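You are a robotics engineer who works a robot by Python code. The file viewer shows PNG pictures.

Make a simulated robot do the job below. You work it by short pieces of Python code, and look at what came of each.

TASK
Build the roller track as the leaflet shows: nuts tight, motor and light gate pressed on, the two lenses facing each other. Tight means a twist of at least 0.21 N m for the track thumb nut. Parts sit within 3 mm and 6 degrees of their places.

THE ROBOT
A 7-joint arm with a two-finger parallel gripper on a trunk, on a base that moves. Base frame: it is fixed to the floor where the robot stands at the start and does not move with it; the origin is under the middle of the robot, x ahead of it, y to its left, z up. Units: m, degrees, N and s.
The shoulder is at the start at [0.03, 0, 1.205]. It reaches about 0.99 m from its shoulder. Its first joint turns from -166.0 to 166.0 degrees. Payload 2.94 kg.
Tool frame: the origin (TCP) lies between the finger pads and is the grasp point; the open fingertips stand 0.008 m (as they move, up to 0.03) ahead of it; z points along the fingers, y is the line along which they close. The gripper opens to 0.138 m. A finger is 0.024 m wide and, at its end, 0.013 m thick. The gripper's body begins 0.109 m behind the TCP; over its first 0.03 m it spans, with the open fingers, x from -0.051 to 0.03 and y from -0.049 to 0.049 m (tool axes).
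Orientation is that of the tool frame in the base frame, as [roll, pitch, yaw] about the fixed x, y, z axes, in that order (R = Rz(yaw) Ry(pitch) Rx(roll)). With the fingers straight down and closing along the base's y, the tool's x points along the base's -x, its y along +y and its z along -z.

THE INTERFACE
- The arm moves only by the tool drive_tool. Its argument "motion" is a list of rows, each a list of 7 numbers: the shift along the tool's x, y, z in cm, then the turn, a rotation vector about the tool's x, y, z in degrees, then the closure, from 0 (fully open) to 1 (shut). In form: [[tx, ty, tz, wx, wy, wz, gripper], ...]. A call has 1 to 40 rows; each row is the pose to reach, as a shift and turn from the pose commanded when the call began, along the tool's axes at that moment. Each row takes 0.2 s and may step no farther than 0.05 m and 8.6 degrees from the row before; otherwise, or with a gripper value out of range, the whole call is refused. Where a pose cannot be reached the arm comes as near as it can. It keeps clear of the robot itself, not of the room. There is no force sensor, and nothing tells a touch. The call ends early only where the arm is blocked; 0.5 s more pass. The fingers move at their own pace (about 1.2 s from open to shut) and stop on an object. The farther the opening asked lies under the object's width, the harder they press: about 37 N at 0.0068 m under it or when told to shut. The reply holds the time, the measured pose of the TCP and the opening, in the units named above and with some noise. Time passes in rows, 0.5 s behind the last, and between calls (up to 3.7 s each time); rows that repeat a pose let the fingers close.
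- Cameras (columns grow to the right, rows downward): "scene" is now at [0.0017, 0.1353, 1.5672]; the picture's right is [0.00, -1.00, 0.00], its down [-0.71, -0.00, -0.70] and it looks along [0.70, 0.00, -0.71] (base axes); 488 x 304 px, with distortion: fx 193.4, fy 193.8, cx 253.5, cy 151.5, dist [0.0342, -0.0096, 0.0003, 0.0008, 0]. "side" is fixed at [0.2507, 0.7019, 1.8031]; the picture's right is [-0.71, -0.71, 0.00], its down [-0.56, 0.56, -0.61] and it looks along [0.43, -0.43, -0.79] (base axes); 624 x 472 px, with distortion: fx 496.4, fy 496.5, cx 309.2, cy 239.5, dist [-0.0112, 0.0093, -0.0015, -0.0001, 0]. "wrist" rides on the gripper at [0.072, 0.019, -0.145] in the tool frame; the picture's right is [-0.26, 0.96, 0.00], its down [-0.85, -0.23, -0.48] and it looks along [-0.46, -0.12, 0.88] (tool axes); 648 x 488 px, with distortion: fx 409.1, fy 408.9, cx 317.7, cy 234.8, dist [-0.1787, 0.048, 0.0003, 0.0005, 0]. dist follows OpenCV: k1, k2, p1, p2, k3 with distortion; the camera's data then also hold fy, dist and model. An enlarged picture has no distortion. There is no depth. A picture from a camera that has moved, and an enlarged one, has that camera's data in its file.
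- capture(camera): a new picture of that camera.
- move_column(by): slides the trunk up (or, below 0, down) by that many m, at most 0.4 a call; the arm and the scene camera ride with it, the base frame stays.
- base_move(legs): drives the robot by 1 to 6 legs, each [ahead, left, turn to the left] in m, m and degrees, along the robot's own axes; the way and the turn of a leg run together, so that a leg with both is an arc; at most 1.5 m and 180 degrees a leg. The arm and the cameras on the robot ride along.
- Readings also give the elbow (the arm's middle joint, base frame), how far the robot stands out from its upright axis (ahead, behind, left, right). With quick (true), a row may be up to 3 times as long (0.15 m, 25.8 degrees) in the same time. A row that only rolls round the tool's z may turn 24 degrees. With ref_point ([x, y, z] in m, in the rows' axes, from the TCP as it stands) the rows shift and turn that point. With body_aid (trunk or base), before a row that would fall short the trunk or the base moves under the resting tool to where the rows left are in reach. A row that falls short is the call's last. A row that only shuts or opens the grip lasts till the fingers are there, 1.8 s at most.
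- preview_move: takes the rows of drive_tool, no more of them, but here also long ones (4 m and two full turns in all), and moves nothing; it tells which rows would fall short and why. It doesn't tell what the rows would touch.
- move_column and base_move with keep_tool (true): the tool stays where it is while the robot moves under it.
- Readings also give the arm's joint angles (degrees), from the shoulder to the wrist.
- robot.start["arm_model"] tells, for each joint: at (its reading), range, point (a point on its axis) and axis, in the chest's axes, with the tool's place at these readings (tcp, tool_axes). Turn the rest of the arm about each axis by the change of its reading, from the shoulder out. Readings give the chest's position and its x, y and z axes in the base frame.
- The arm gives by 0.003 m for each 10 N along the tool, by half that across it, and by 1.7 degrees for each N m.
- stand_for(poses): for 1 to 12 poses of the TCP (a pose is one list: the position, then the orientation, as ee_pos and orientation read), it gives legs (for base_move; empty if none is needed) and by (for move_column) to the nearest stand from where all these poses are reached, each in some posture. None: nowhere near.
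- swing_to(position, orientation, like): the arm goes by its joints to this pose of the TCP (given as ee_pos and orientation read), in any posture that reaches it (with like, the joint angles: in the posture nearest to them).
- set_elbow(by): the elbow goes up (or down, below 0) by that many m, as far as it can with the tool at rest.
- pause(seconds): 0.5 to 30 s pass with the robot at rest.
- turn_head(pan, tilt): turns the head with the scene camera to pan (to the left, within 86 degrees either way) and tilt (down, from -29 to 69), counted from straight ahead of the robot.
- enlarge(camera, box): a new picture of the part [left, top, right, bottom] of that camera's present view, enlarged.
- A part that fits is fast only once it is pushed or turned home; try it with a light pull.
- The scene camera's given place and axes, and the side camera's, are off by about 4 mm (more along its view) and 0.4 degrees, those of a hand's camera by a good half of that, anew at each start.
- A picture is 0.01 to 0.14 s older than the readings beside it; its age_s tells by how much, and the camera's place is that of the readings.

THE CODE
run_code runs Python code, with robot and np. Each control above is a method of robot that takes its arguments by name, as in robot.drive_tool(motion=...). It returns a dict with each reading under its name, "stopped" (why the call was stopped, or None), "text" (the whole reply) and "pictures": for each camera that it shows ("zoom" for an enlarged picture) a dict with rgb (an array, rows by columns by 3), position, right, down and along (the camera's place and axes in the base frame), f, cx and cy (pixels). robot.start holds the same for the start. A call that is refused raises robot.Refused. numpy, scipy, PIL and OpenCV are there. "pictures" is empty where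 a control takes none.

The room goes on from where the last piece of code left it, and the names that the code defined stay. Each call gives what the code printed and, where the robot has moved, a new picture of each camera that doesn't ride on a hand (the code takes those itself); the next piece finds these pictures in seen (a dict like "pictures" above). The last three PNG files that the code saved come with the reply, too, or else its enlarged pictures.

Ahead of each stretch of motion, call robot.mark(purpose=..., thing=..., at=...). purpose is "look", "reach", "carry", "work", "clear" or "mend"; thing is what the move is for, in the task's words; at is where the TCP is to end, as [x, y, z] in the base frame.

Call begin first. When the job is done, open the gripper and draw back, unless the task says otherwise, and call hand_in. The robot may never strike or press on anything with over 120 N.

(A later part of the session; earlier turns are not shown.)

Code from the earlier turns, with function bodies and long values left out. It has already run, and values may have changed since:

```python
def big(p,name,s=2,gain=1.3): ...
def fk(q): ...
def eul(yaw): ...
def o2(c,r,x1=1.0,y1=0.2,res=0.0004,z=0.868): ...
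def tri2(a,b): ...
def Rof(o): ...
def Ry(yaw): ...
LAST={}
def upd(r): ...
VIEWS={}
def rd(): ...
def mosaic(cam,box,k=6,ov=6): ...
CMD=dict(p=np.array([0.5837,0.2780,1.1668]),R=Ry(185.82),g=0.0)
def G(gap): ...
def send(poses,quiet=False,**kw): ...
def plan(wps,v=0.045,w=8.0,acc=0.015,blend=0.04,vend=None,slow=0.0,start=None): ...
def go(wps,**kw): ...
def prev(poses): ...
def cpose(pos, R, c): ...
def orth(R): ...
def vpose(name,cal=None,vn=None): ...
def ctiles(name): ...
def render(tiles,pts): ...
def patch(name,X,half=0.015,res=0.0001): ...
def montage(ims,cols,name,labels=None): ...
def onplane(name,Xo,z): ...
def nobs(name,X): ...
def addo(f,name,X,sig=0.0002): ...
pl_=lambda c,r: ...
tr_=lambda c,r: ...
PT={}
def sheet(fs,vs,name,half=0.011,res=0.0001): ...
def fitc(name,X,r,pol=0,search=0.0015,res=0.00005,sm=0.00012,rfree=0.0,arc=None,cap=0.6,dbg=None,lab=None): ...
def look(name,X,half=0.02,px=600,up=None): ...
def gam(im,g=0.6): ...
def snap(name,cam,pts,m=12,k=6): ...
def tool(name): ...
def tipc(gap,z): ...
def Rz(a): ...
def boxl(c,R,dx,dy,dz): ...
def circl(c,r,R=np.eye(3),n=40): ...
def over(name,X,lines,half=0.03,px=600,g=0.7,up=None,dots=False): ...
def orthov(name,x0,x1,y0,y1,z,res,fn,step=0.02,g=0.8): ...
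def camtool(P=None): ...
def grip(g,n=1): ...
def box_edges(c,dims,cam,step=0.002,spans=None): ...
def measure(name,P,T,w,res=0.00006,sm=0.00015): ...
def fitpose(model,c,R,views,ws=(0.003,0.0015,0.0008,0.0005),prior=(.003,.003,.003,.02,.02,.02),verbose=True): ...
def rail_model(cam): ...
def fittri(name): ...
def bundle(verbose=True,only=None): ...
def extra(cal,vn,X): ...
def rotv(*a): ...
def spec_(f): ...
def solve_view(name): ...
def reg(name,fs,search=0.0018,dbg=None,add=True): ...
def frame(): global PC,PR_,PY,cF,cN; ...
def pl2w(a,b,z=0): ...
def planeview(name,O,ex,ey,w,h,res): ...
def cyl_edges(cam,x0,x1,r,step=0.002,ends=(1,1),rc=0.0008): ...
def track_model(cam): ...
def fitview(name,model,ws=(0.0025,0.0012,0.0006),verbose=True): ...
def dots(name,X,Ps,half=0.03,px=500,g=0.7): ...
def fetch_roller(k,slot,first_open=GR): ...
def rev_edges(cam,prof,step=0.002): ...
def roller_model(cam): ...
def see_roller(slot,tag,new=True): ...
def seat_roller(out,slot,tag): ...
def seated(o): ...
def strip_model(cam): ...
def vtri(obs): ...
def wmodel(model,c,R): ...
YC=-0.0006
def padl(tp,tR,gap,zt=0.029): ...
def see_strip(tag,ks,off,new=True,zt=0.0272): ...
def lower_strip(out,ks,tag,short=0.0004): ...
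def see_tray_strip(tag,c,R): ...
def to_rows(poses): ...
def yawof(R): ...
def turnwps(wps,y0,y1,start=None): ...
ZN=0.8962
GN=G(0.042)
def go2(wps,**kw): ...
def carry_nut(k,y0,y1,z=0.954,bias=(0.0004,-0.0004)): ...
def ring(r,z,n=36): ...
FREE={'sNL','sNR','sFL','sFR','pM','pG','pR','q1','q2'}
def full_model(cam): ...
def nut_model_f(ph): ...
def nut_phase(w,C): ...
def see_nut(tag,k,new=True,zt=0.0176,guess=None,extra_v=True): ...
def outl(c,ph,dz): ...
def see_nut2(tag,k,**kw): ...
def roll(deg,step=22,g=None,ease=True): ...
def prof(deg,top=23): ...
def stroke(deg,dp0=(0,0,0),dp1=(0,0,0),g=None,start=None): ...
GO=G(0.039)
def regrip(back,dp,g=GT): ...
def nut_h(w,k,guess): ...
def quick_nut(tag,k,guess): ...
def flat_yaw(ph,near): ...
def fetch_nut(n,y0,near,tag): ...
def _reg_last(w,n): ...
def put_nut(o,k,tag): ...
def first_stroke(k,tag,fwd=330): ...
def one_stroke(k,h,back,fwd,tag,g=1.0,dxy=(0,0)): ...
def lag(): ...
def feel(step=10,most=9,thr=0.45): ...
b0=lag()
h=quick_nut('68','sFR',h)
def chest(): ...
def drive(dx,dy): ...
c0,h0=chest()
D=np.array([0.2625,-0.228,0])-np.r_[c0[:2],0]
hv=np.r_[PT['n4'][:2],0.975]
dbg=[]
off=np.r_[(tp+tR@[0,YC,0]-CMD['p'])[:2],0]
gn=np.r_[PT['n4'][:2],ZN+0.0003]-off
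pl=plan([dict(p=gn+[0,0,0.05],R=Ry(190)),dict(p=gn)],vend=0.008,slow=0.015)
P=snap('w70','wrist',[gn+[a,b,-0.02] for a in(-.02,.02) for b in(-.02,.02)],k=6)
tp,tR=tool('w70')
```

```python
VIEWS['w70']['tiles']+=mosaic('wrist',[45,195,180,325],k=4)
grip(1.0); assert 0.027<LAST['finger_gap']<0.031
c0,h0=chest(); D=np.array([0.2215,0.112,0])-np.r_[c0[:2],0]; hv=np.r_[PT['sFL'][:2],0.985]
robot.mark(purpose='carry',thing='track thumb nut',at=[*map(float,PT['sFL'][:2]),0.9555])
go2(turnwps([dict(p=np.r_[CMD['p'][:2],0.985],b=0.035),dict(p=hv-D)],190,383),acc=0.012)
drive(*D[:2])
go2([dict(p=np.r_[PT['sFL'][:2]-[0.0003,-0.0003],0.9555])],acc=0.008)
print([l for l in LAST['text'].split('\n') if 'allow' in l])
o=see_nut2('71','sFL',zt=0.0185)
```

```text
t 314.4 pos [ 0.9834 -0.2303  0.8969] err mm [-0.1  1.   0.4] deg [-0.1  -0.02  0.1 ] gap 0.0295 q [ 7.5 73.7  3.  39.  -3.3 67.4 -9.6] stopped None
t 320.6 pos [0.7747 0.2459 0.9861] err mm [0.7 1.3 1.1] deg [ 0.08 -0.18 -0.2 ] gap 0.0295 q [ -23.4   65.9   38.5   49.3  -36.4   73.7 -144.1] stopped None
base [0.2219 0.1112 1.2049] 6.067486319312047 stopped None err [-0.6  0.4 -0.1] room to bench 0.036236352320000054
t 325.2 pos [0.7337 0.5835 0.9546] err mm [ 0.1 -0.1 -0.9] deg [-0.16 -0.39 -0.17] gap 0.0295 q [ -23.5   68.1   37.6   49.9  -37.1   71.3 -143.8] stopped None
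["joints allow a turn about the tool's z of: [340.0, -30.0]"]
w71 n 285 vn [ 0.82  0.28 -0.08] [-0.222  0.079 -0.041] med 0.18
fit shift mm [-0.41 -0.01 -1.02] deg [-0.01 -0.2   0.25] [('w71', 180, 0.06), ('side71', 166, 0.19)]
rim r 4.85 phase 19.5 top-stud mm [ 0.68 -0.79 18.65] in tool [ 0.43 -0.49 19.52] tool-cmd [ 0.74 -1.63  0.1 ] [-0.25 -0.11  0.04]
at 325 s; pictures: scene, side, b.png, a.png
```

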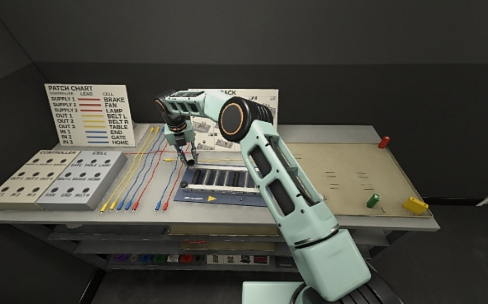

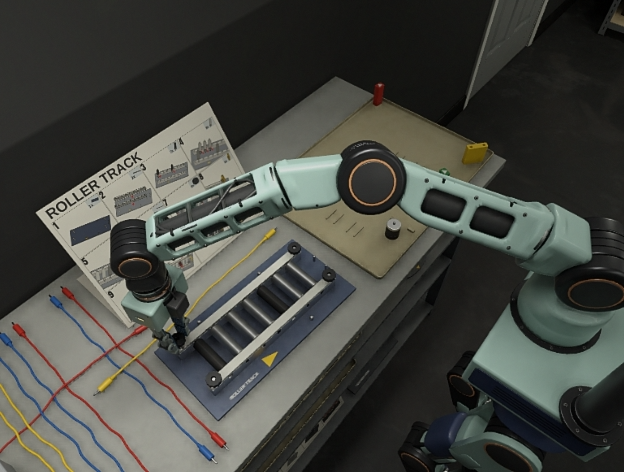

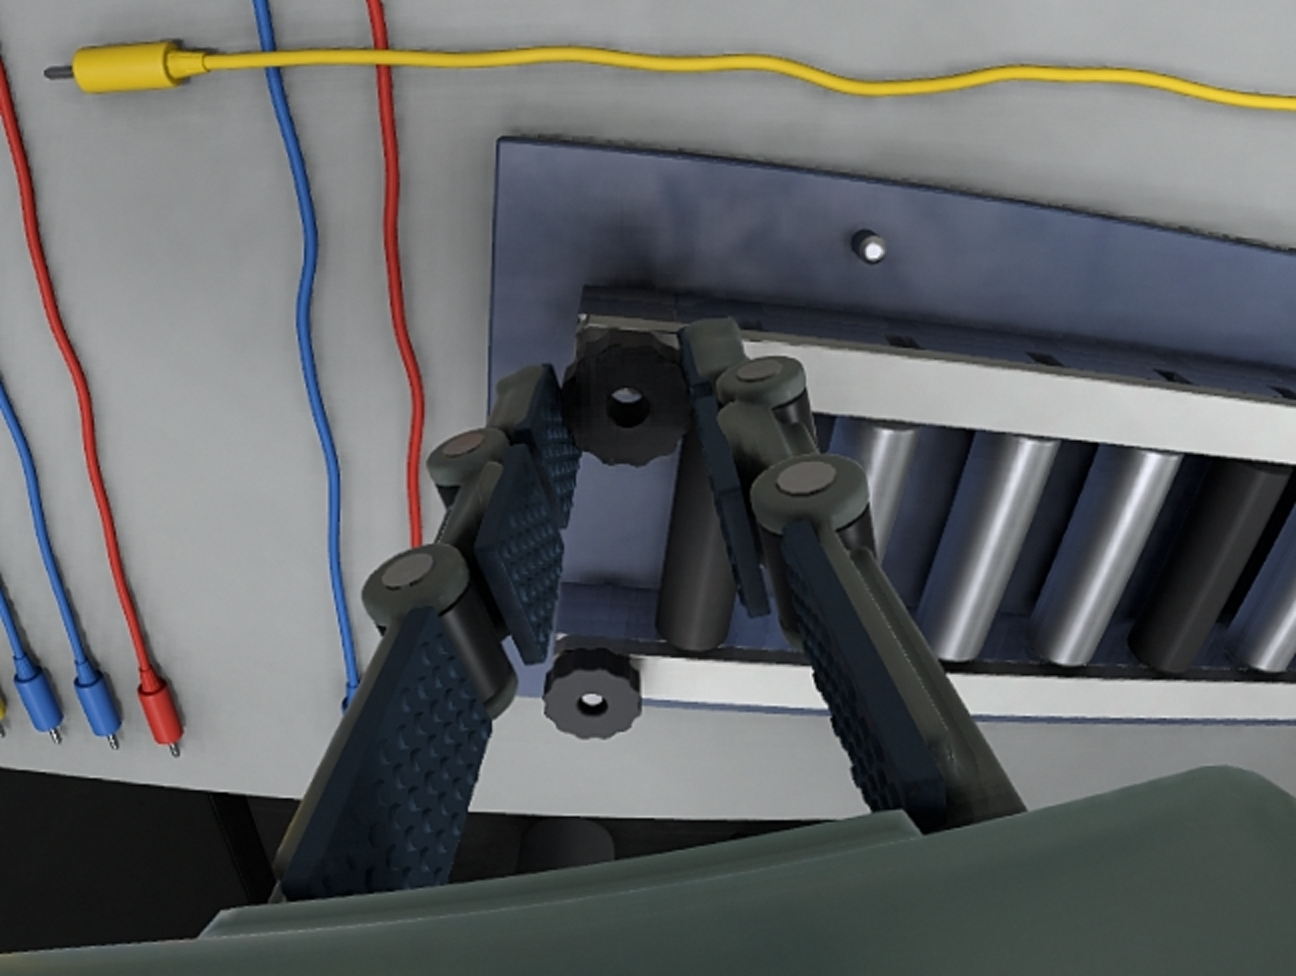

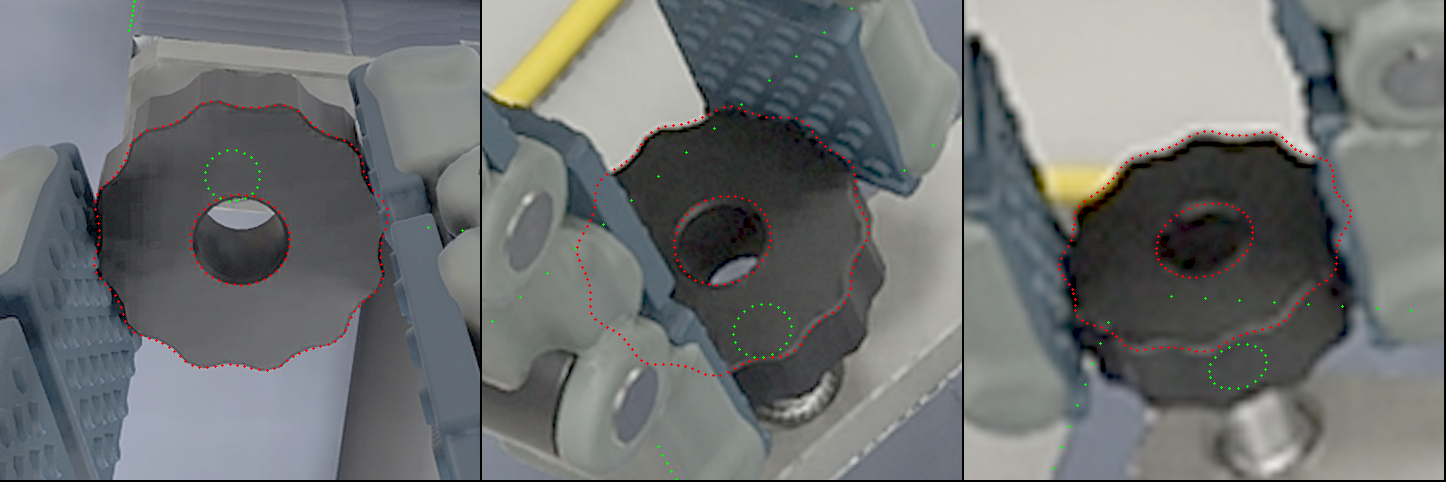

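```python
h=put_nut(o,'sFL','72'); assert 0.0076<h<0.0102
h=first_stroke('sFL','73',325); assert 0.0068<h<0.0084
h=one_stroke('sFL',0.0077,333,330,'74'); assert 0.006<h<0.0072
h=one_stroke('sFL',0.0066,330,330,'75'); assert 0.0049<h<0.0061
h=one_stroke('sFL',0.0055,330,330,'76'); big(robot.capture(camera='wrist')['pictures']['wrist'],'b.png',1,1)
```

```text
t 326.1 pos [0.7327 0.5848 0.9471] err mm [-0.4  0.3  3.1] deg [-0.12 -0.49 -0.17] gap 0.0295 q [ -23.8   68.8   37.4   49.6  -37.2   70.8 -143.7] stopped None
w72 n 283 vn [ 1.39 -0.48  0.39] [-0.157  0.041  0.004] med 0.24
fit shift mm [-0.05 -0.02 -0.28] deg [-0.04 -0.03 -0.41] [('w72', 174, 0.05), ('side72', 136, 0.21)]
rim r 4.86 phase 19.3 top-stud mm [ 0.48  0.53 11.5 ] in tool [ 0.3  -0.46 19.8 ] tool-cmd [ 1.11 -1.13  4.78] [-0.18 -0.18 -0.05]
nut top over stud top 9.99 mm (side miss 0.59), stud seen off by [-0.35  1.01] phase 19.1
t 329.9 pos [0.7323 0.5824 0.9432] err mm [-0.8 -2.1 -0.5] deg [-0.11 -0.17 -0.27] gap 0.0295 q [-46.6  65.6 -20.3  50.2  19.8  66.7 158.1] stopped None
nut top over stud top 7.70 mm (side miss 0.00), stud seen off by [0.74 0.84] phase 24.9
   tool-cmd mm [ 1.86 -0.73  1.24] deg [-0.06 -0.14 -0.1 ] nut in tool [-0.95 -0.73 19.75] yaw 58.2
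t 338.6 pos [0.7344 0.5843 0.9404] err mm [ 1.3 -0.2 -0.4] deg [-0.31  0.06 -0.27] gap 0.0293 q [-45.7  66.2 -18.2  49.3  17.9  66.8 156. ] stopped None
nut top over stud top 6.51 mm (side miss 0.04), stud seen off by [0.09 0.16] phase 22.4
   tool-cmd mm [ 1.58 -0.64  0.78] deg [-0.2   0.06 -0.03] nut in tool [-0.8  -0.45 17.62] yaw 61.2
t 347.2 pos [0.734  0.5832 0.9389] err mm [ 0.9 -1.3 -0.8] deg [-0.22  0.01 -0.47] gap 0.0293 q [-46.2  66.2 -19.5  49.5  19.2  67.  155.5] stopped None
nut top over stud top 5.44 mm (side miss 0.01), stud seen off by [0.51 0.04] phase 23.1
   tool-cmd mm [ 1.61 -1.57  0.22] deg [-0.13  0.08 -0.19] nut in tool [-0.02 -0.91 17.04] yaw 61.2
t 356.0 pos [0.7334 0.5834 0.939 ] err mm [ 0.3 -1.1  0.4] deg [-0.1  -0.18 -0.07] gap 0.0293 q [-45.4  65.9 -17.3  49.7  17.   66.4 156.1] stopped None
nut top over stud top 4.34 mm (side miss 0.08), stud seen off by [0.02 0.16] phase 23.2
   tool-cmd mm [ 1.42 -0.78  1.22] deg [-0.03 -0.11  0.27] nut in tool [-0.66 -0.4  18.03] yaw 61.2
at 356 s; pictures: scene, side, a.png, b.png
```

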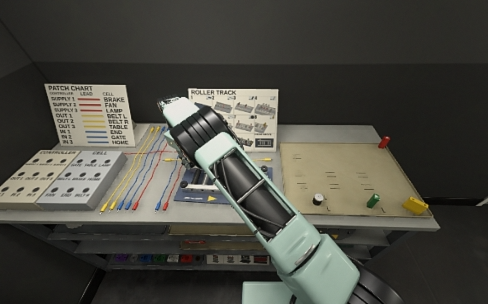

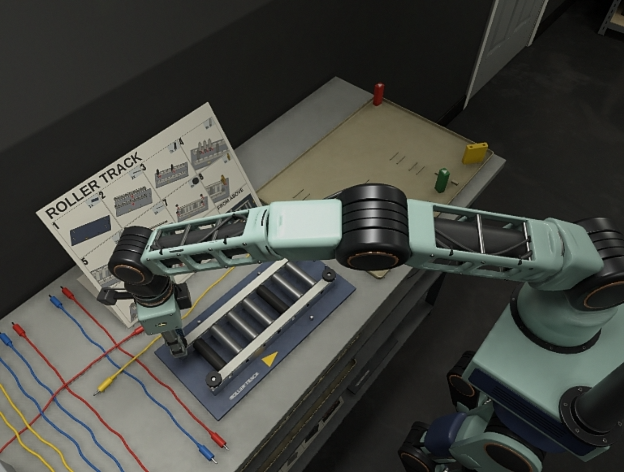

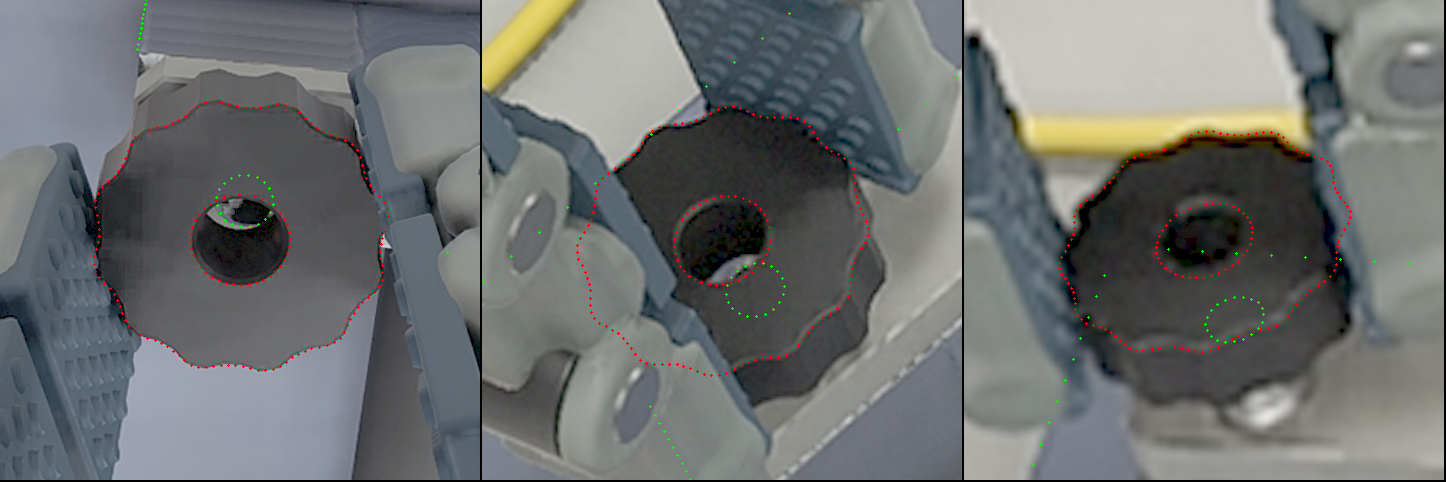

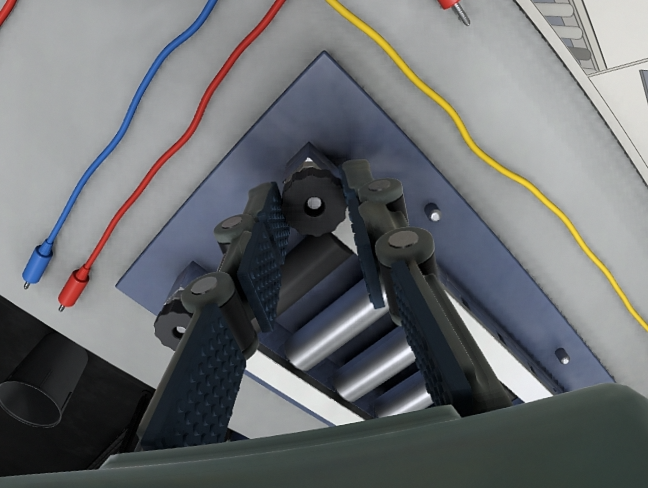

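```python
h=one_stroke('sFL',h,330,120,'77'); b0=lag()
feel(thr=0.6); h=quick_nut('78','sFL',h); big(robot.capture(camera='wrist')['pictures']['wrist'],'a.png',1,1)
```

```text
t 362.8 pos [0.7336 0.5836 0.9385] err mm [ 0.5 -0.9  0.3] deg [-0.5   0.09 -0.07] gap 0.0293 q [-30.4  66.6  19.7  48.9 -20.   67.5 -38.5] stopped None
nut top over stud top 3.63 mm (side miss 0.04), stud seen off by [-0.   -0.19] phase 22.2
   tool-cmd mm [ 0.35 -1.17  0.85] deg [-0.48  0.09  0.1 ] nut in tool [-0.13 -0.47 17.94] yaw -88.8
t 363.5 pos [0.7336 0.5836 0.9385] err mm [ 0.5 -0.9  0.3] deg [-0.49  0.08 -0.27] gap 0.0293 q [-31.1  66.4  18.   48.9 -18.1  67.2 -29. ] stopped None
t 364.2 pos [0.7335 0.5836 0.9384] err mm [ 0.4 -0.9  0.2] deg [-0.44 -0.06  0.33] gap 0.0293 q [-31.7  66.1  16.2  49.2 -16.5  66.8 -20.2] stopped None
t 365.0 pos [0.7335 0.5838 0.9384] err mm [ 0.4 -0.7  0.2] deg [-0.38 -0.48  0.43] gap 0.0293 q [-32.6  65.7  14.3  49.6 -14.8  66.2 -10.9] stopped None
t 365.7 pos [0.7335 0.584  0.9383] err mm [ 0.4 -0.5  0.1] deg [-0.41 -0.19  0.43] gap 0.0296 q [-33.3  65.7  12.5  49.2 -13.   66.3  -1.7] stopped None
t 366.3 pos [0.734  0.5842 0.9383] err mm [ 0.9 -0.3  0.1] deg [-0.44 -0.26  0.63] gap 0.0299 q [-34.   65.6  10.8  49.1 -11.2  66.2   7.4] stopped None
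felt 50 lag 0.6276885181024799
nut top over stud top 3.34 mm (side miss 0.08), stud seen off by [ 0.28 -0.29] phase 15.6
   tool-cmd mm [1.58 0.04 0.89] deg [-0.54 -0.41  0.9 ] nut in tool [ 1.39 -0.15 18.28] yaw -138.8
at 366 s; pictures: scene, side, a.png
```

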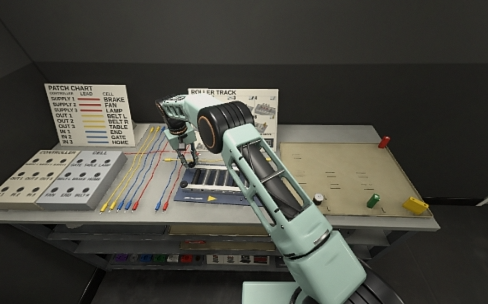

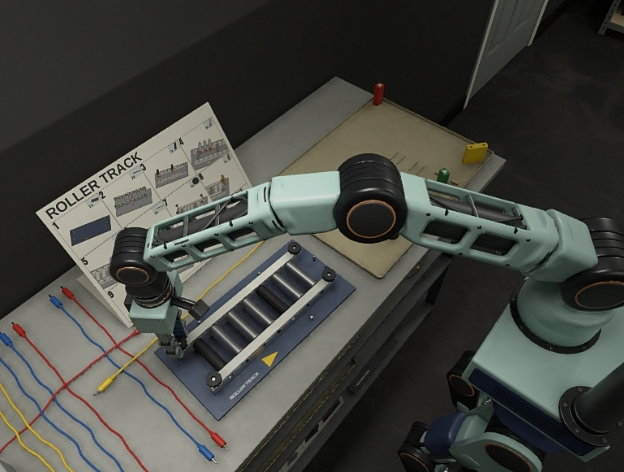

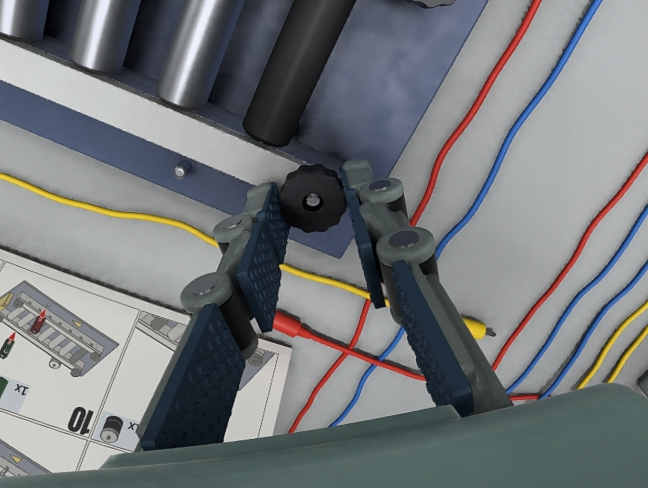

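```python
reg('w51',['n2'],search=0.003); reg('w70',['n4'],search=0.003); reg('w60',['n3','n4'],search=0.004)
def cbox_model(dims,ch,holes=(),tri=None):
    """upright box, origin at the middle of its top; upright edges chamfered by ch"""
    L,Wd,H=dims; poly=np.array([[L/2,Wd/2-ch],[L/2-ch,Wd/2],[-L/2+ch,Wd/2],[-L/2,Wd/2-ch],[-L/2,-Wd/2+ch],[-L/2+ch,-Wd/2],[L/2-ch,-Wd/2],[L/2,-Wd/2+ch]])
    def m(cam):
        P=[];T=[]; n=len(poly); fr=[]
        for i in range(n):
            a,b=poly[i],poly[(i+1)%n]; d=(b-a)/np.linalg.norm(b-a); fr.append(np.array([d[1],-d[0]])@(cam[:2]-a)>0)
        for i in range(n):
            a,b=poly[i],poly[(i+1)%n]; l=np.linalg.norm(b-a); d=(b-a)/l
            if l>0.005:
                for s in np.arange(0.001,l-0.0005,0.0012): P.append([*(a+d*s),-H+0.0004 if fr[i] else -0.0004]); T.append([*d,0])
            if fr[i]!=fr[i-1]:
                for z in np.arange(-H+0.003,-0.002,0.0015): P.append([*a,z]); T.append([0,0,1])
        P,T=np.array(P,float),np.array(T,float)
        for x,r,z in holes:
            p,t=ring(r,z,24); P=np.r_[P,p+[x,0,0]]; T=np.r_[T,t]
        if tri is not None:
            for i in range(3):
                a,b=np.r_[tri[i],0],np.r_[tri[(i+1)%3],0]; P=np.r_[P,a+(b-a)*np.linspace(.15,.85,10)[:,None]]; T=np.r_[T,np.tile((b-a)/np.linalg.norm(b-a),(10,1))]
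        return P,T
    return m
cy=(PT['y1']+PT['y2'])/2
im1=gam(patch('w51',[cy[0],cy[1],0.9215],0.035,0.0001),.6); im2=gam(patch('side0',[cy[0],cy[1],0.9215],0.035,0.0001),.6)
im3=gam(patch('w29',[0.644,-0.159,0.931],0.0175,0.00005),.6); im4=gam(patch('side0',[0.644,-0.159,0.931],0.0175,0.00005),.6)
montage([im1,im2],2,'a.png'); montage([im3,im4],2,'b.png')
montage([gam(patch(v,[0.990,-0.317,0.931],0.024,0.0001),.6) for v in('w69','w70','side0')],3,'c.png'); print(cy)
```

```text
w51 n2 [0.68 0.99]
w51 vn [ 0.48 -0.82 -0.06] [0.027 0.017 0.001] res [ 0.2 -0.3]
w70 n4 [0.72 1.08]
w70 vn [-0.97 -0.48 -0.04] [ 0.017 -0.031 -0.002] res [-0.3 -0.2]
w60 n3 [0.64 2.38]
w60 n4 [1.84 3.1 ]
w60 vn [-0.1  -2.01  0.18] [0.058 0.003 0.009] res [-0.1 -0.3  0.  -0.1]
[ 0.6454 -0.3086  0.9209]
at 366 s; pictures: a.png, b.png, c.png
```

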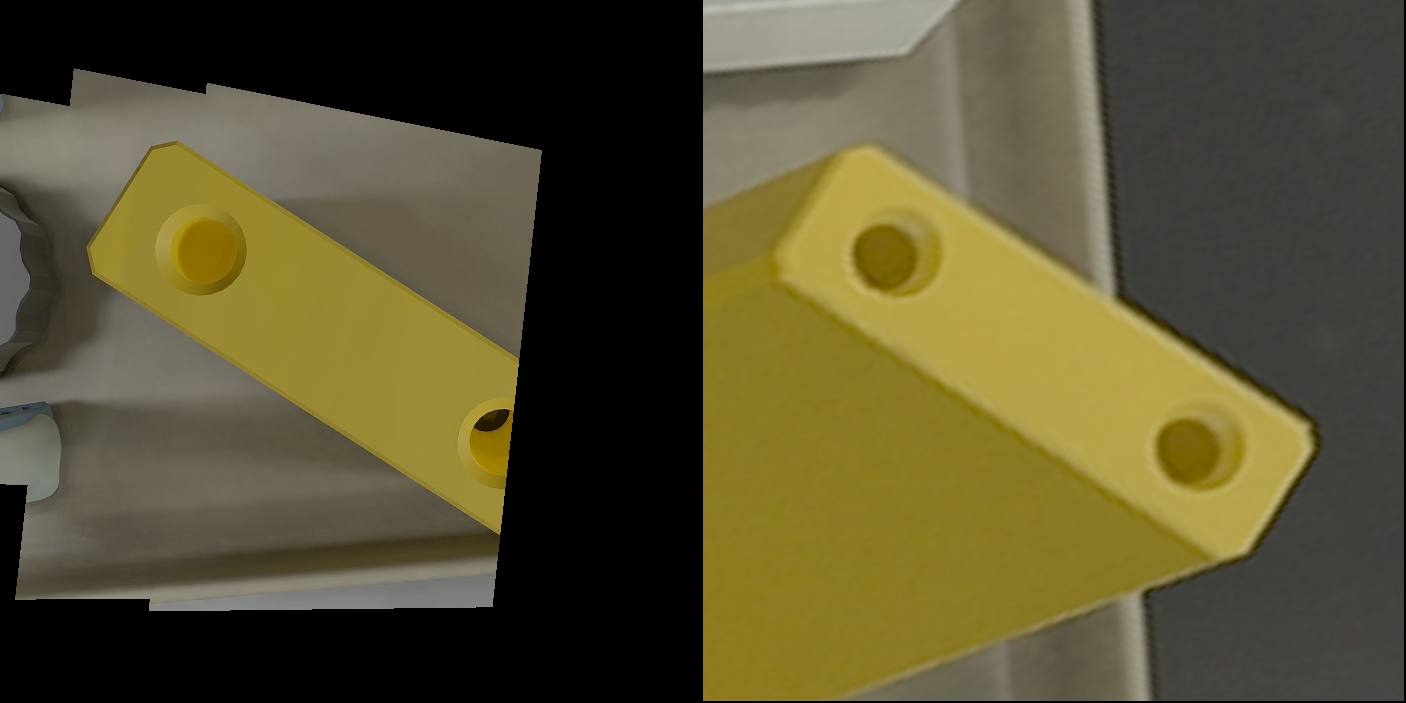

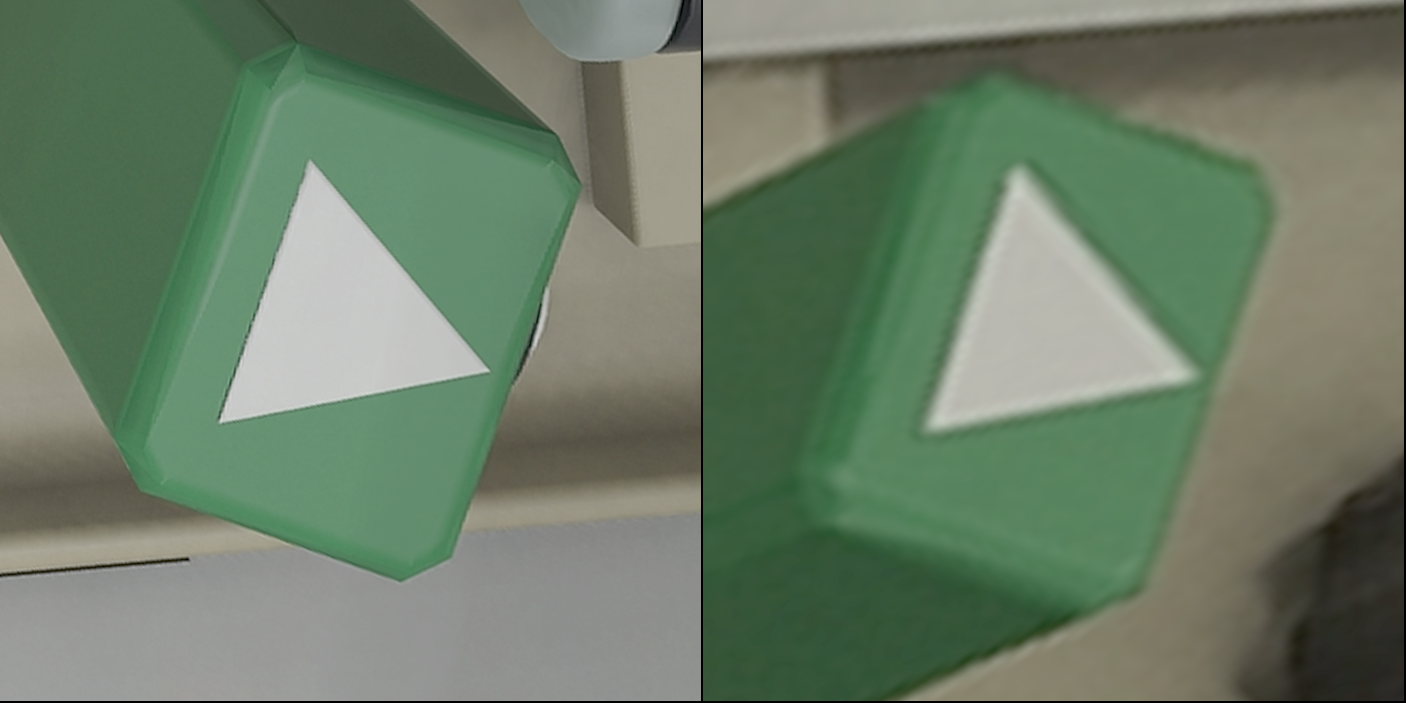

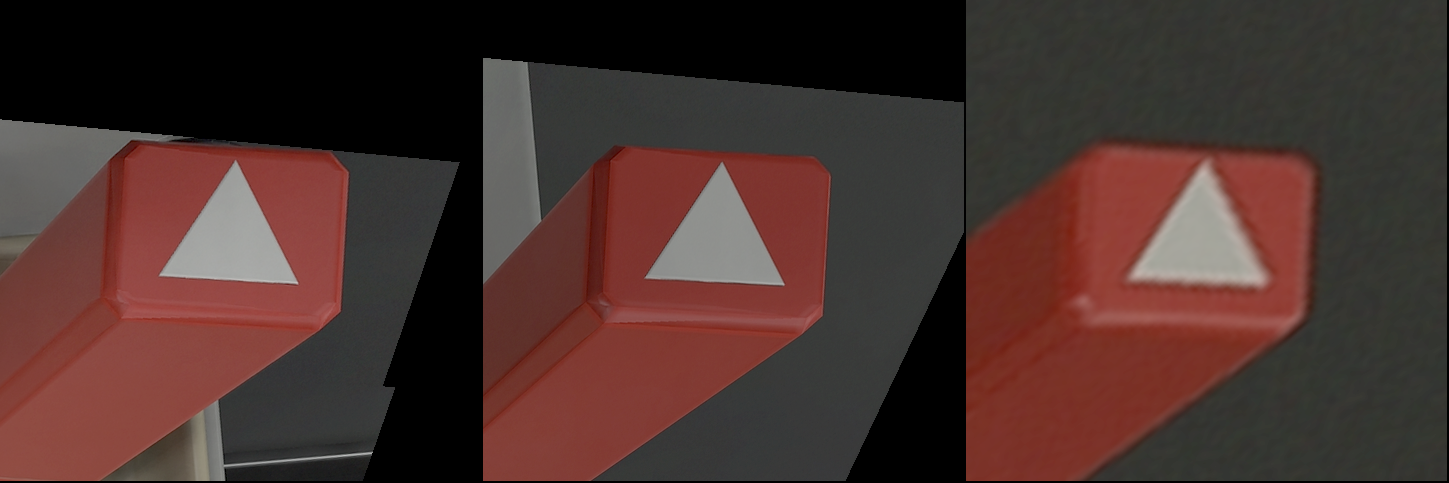

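```python
import inspect
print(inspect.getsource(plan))
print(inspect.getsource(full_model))
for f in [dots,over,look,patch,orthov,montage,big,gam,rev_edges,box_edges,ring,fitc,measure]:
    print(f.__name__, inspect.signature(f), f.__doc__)
Ps=robot.capture(camera='side')['pictures']['side']; big(Ps,'a.png',2)
Pc=robot.capture(camera='scene')['pictures']['scene']; big(Pc,'b.png',2)
```

```text
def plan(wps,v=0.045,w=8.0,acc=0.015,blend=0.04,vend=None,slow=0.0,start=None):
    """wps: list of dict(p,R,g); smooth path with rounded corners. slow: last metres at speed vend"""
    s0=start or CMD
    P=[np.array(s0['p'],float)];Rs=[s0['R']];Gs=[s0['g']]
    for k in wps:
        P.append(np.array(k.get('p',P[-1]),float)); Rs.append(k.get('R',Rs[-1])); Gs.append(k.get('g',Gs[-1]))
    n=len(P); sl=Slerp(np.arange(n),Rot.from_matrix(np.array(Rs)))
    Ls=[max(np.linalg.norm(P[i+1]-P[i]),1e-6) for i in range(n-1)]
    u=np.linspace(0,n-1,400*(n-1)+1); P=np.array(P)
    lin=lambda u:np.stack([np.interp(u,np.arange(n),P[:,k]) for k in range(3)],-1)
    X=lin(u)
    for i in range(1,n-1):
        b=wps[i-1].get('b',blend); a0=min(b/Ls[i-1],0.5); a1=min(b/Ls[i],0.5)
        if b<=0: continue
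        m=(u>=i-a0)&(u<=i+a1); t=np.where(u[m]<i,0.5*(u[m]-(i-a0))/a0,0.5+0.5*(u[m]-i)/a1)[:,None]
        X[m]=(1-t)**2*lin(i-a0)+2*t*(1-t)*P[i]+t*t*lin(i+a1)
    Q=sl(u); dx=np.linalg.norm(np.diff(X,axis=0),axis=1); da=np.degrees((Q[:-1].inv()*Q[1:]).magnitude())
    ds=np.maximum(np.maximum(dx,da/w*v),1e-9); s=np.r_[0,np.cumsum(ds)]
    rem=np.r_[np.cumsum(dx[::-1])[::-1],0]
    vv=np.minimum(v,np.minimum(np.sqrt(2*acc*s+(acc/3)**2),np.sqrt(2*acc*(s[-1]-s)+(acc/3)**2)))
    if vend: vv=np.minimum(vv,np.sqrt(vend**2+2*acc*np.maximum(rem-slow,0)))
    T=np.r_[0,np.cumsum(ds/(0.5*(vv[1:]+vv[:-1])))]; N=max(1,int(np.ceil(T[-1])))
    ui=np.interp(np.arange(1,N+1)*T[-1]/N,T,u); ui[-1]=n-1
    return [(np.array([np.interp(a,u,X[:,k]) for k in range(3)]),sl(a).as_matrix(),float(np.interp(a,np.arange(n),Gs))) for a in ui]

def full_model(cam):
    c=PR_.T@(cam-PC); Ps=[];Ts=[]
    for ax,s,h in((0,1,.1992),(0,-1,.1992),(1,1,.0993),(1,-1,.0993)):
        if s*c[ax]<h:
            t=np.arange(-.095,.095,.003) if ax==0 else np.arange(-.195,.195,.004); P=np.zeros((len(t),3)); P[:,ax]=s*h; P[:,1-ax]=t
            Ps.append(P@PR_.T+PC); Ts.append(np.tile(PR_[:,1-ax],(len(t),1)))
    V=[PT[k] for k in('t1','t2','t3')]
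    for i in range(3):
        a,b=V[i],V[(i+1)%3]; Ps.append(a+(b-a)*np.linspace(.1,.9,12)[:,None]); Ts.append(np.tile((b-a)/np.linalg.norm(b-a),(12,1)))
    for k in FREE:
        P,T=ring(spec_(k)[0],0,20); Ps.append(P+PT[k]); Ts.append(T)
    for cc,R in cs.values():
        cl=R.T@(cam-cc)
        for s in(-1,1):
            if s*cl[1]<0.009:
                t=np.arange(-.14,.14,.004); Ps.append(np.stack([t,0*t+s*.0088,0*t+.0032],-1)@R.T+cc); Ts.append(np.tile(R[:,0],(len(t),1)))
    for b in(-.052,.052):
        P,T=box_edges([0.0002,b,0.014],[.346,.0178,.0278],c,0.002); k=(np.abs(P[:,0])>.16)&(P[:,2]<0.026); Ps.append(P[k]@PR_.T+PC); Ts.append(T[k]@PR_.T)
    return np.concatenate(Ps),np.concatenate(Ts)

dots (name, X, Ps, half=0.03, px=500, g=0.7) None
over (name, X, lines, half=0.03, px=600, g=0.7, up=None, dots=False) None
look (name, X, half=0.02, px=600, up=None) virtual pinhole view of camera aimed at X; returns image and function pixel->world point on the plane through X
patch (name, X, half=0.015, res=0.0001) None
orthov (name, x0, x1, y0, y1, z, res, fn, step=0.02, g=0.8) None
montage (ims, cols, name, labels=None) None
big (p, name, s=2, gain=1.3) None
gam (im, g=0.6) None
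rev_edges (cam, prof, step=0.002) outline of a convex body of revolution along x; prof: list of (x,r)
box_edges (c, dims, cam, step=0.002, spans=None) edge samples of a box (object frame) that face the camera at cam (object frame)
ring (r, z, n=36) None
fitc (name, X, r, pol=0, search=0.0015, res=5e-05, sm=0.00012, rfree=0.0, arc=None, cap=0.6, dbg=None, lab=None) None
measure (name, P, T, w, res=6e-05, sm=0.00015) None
at 366 s; pictures: a.png, b.png
```

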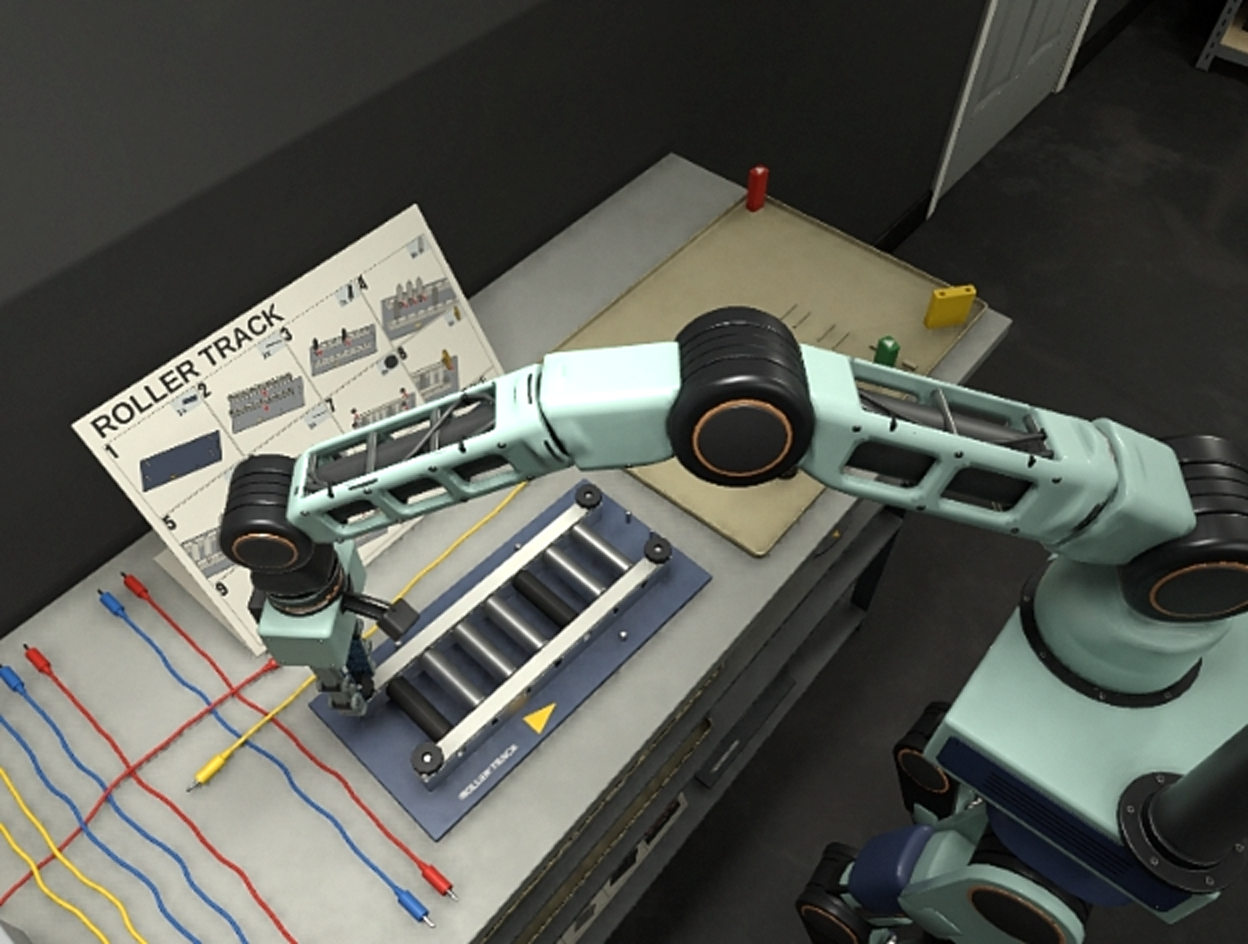

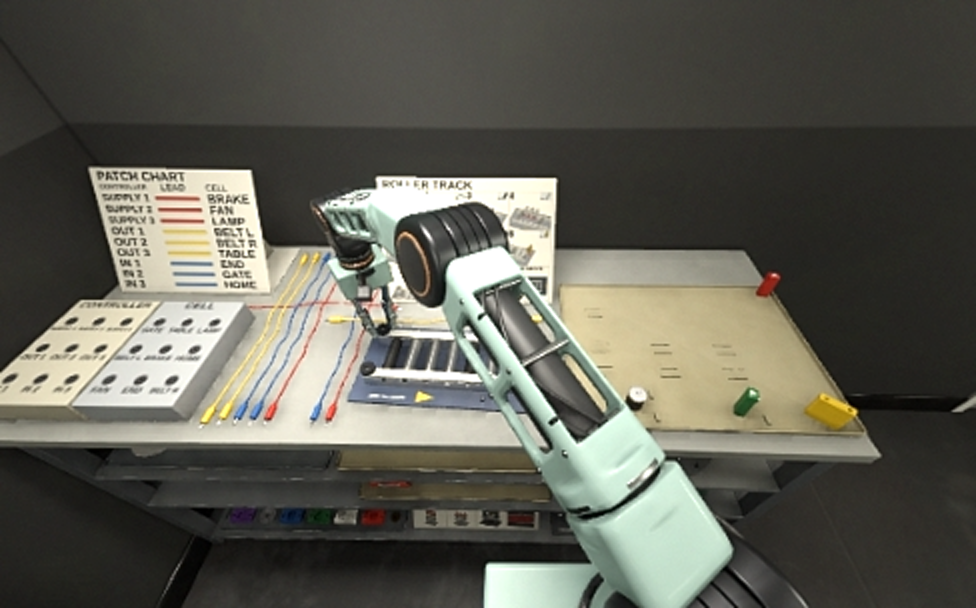

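```python
ST=cbox_model((0.054,0.015,0.056),0.002,holes=[(0.018,0.0033,-0.001),(-0.018,0.0033,-0.001)])
cS,RS=fitpose(ST,[0.6454,-0.3087,0.9215],Rz(57.5),['side0','w29','w51'],prior=(.003,.003,.001,.005,.005,.04))
print(cS,np.degrees(np.arctan2(RS[1,0],RS[0,0])))
ims=[dots(v,cS-[0,0,.028],[wmodel(ST,cS,RS)(vpose(v)[0])[0]],half=0.05,px=600) for v in ['side0','w29','w51']]
montage(ims,3,'a.png')
```

```text
fit shift mm [ 0.87 -0.3  -0.36] deg [ 0.08  0.01 -1.61] [('side0', 214, 0.21), ('w29', 170, 0.23), ('w51', 118, 0.32)]
[ 0.6461 -0.3081  0.9211] 55.888024194363716
at 366 s; pictures: a.png
```

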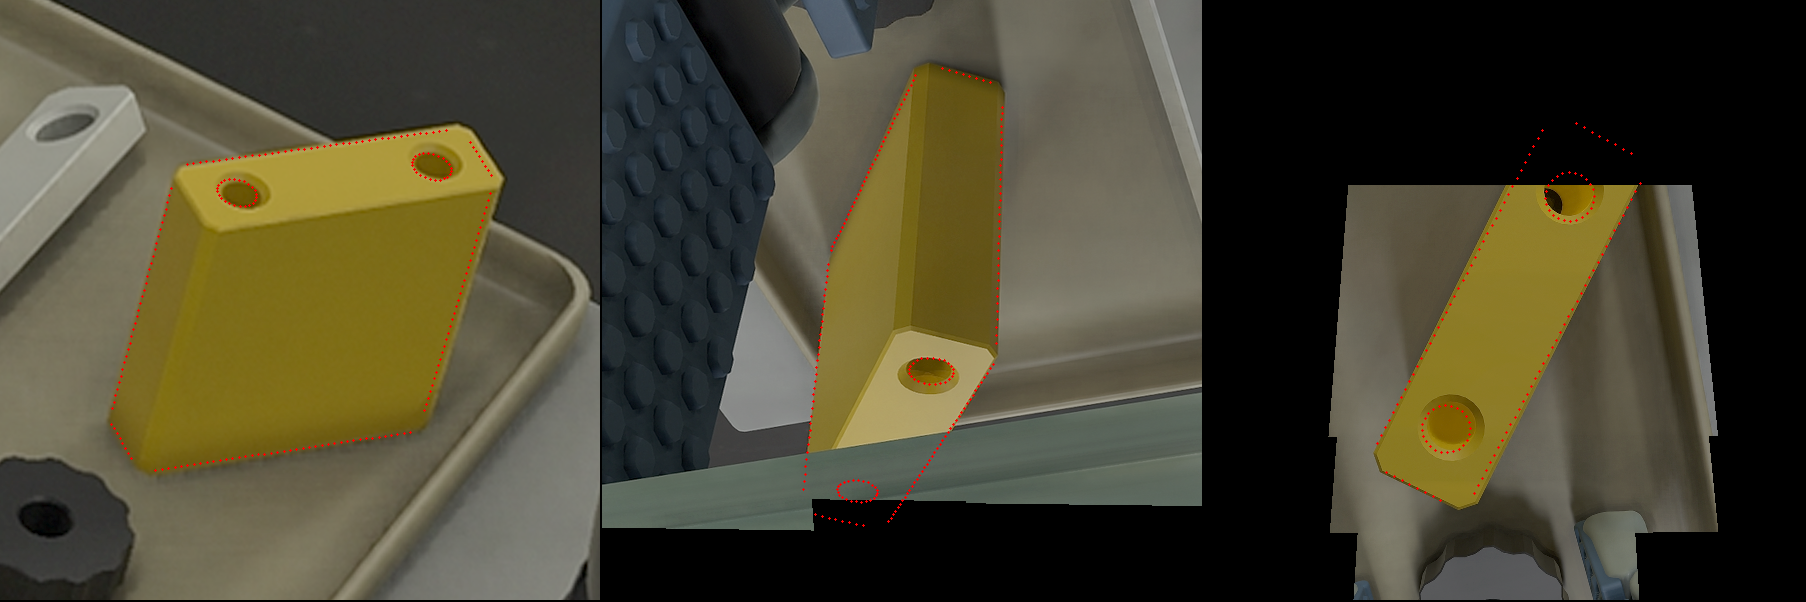

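```python
ST=cbox_model((0.056,0.016,0.056),0.002,holes=[(0.018,0.0043,0),(-0.018,0.0043,0)])
cS,RS=fitpose(ST,[0.6457,-0.3085,0.9215],Rz(56.8),['side0','w29','w51'],prior=(.003,.003,.001,.005,.005,.04))
print(cS,np.degrees(np.arctan2(RS[1,0],RS[0,0])))
ims=[dots(v,cS-[0,0,.028],[wmodel(ST,cS,RS)(vpose(v)[0])[0]],half=0.05,px=500) for v in ['side0','w29','w51']]
tri=[(0.0075,0),(-0.0043,0.007),(-0.0043,-0.007)]
PO=cbox_model((0.018,0.024,0.066),0.002,tri=tri)
cG,RG=fitpose(PO,[0.6443,-0.1592,0.931],Rz(-109),['side0','w29','w51'],prior=(.003,.003,.002,.005,.005,.06))
print(cG,np.degrees(np.arctan2(RG[1,0],RG[0,0])))
ims+=[dots(v,cG-[0,0,.033],[wmodel(PO,cG,RG)(vpose(v)[0])[0]],half=0.045,px=500) for v in ['side0','w29','w51']]
cRd,RRd=fitpose(PO,[0.9903,-0.3165,0.931],Rz(-3.5),['side0','w60','w69','w70'],prior=(.003,.003,.002,.005,.005,.06))
print(cRd,np.degrees(np.arctan2(RRd[1,0],RRd[0,0])))
ims+=[dots(v,cRd-[0,0,.033],[wmodel(PO,cRd,RRd)(vpose(v)[0])[0]],half=0.045,px=500) for v in ['side0','w60','w69']]
montage(ims,3,'a.png')
```

```text
fit shift mm [-0.18 -0.19 -0.59] deg [-0.27  0.22  0.48] [('side0', 220, 0.05), ('w29', 171, 0.08), ('w51', 120, 0.03)]
[ 0.6458 -0.3088  0.9209] 57.278323258278675
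fit shift mm [-0.06  0.73 -0.56] deg [-0.01 -0.33  0.27] [('side0', 166, 0.1), ('w29', 166, 0.13), ('w51', 116, 0.15)]
[ 0.645  -0.1594  0.9304] -108.72977334246626
fit shift mm [ 0.34  0.22 -0.44] deg [-0.01 -0.41  0.26] [('side0', 166, 0.14), ('w60', 95, 0.08), ('w69', 150, 0.21), ('w70', 166, 0.1)]
[ 0.9907 -0.3163  0.9306] -3.2356443136605724
at 366 s; pictures: a.png
```

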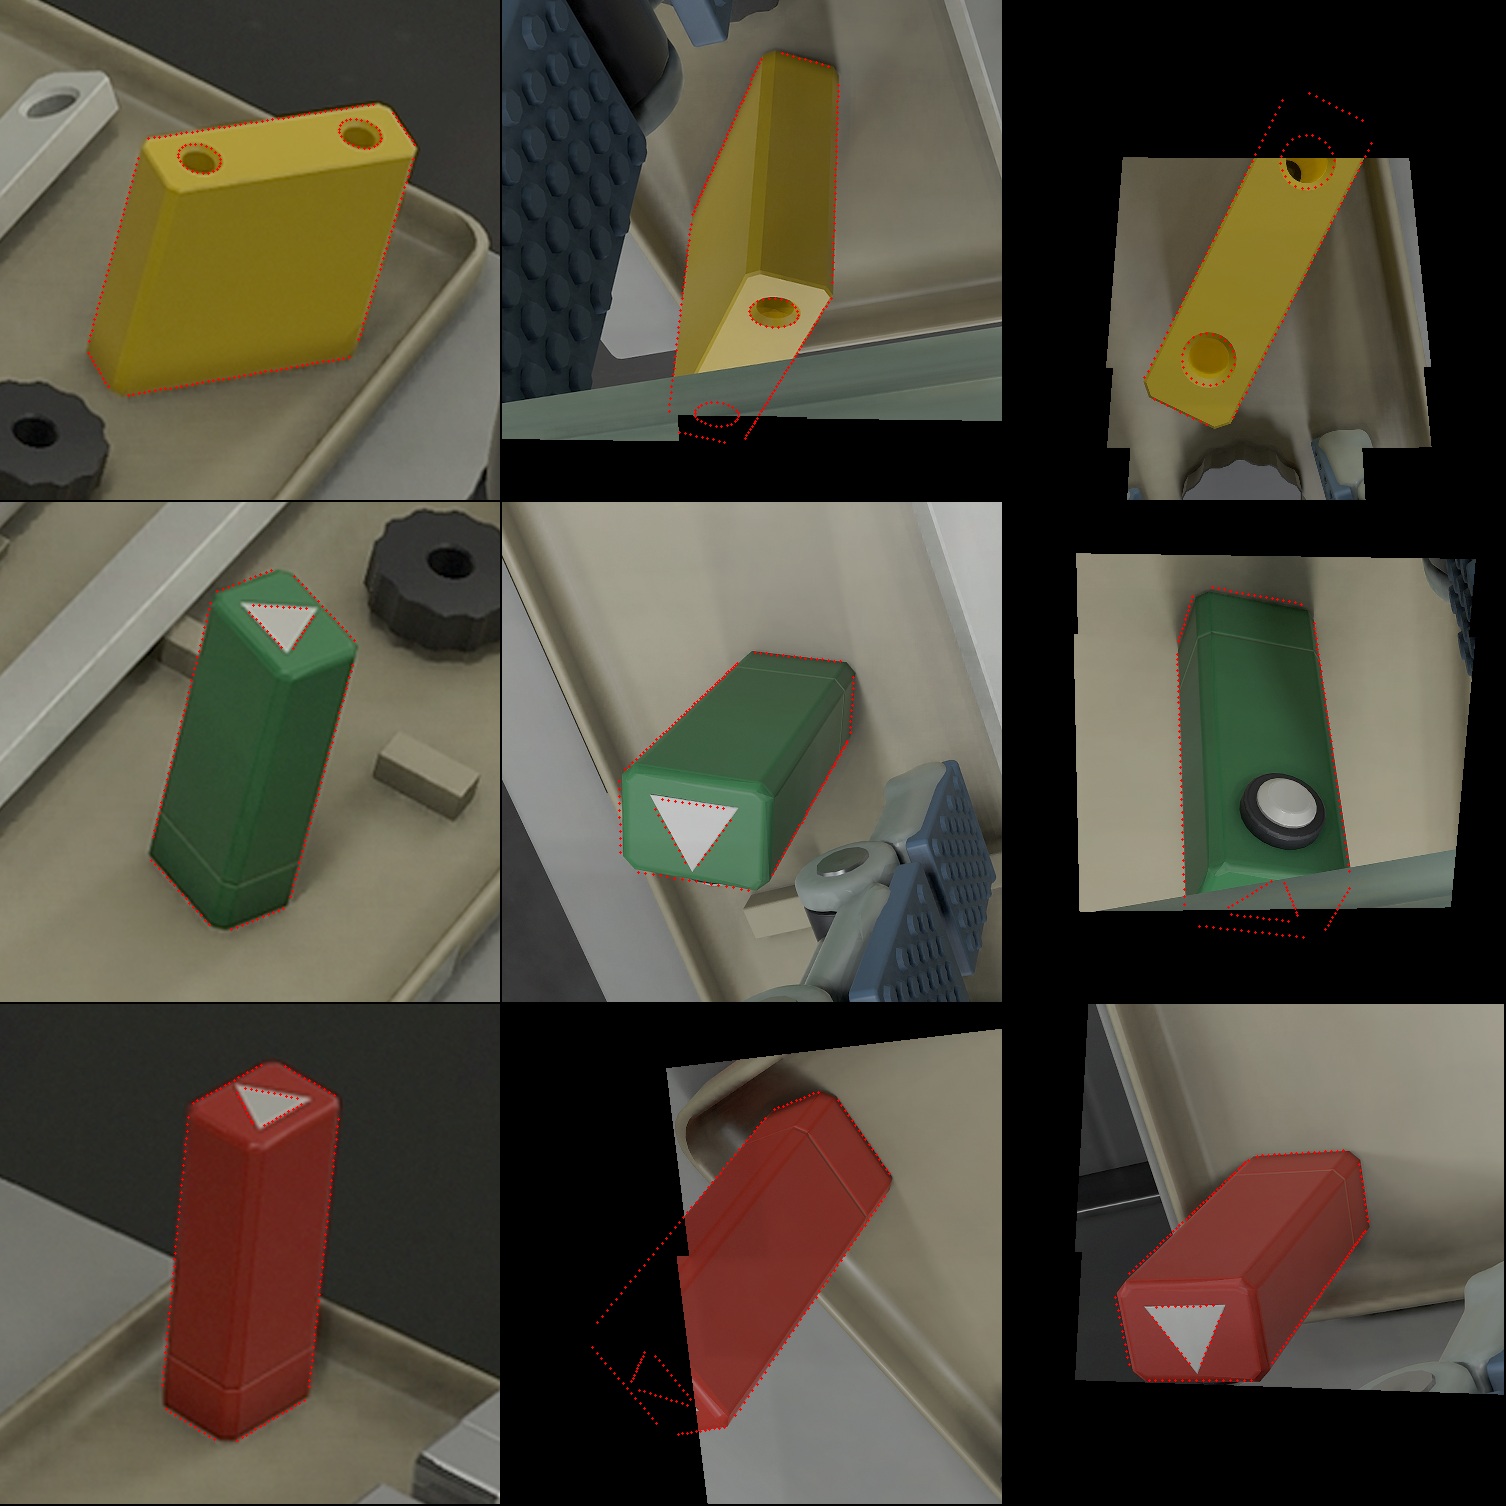

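```python
robot.mark(purpose='clear',thing='track thumb nut',at=[0.7331,0.5845,0.99])
grip(GO); FREE.discard('sFL')
yS=237.3; gS=np.array([cS[0],cS[1],cS[2]-0.022+0.0285])-Ry(yS)@[0,YC,0]
hov=gS+[0,0,0.028]
wps=[dict(p=[0.7331,0.5845,1.005],b=0.035),dict(p=[hov[0],hov[1],1.005],R=Ry(yS),b=0.04),dict(p=hov)]
pl=plan(wps); print(len(pl)); prev(pl)
robot.mark(purpose='reach',thing='yellow end stop',at=[float(x) for x in gS])
send(pl)
box=lambda c,h,z0,z1:[[c[0]+a*h,c[1]+b*h,z] for a in(-1,1) for b in(-1,1) for z in(z0,z1)]
Pw=snap('w100','wrist',box(cS,0.028,0.865,0.921),k=4)
big(Pw,'a.png',1.5)
```

```text
t 366.9 pos [0.7341 0.5848 0.9379] err mm [ 1.   0.3 -0.3] deg [-0.44 -0.25  0.13] gap 0.0385 q [-34.1  65.6  10.7  49.1 -11.1  66.2   7.9] stopped None
25
every row is in reach
t 372.3 pos [ 0.6428 -0.308   0.9588] err mm [-2.5  0.4  3.4] deg [-0.02 -0.22 -0.  ] gap 0.0385 q [ 58.7  46.6   8.1  83.4  -7.5  50.4 -99.5] stopped None
at 372 s; pictures: scene, side, a.png
```

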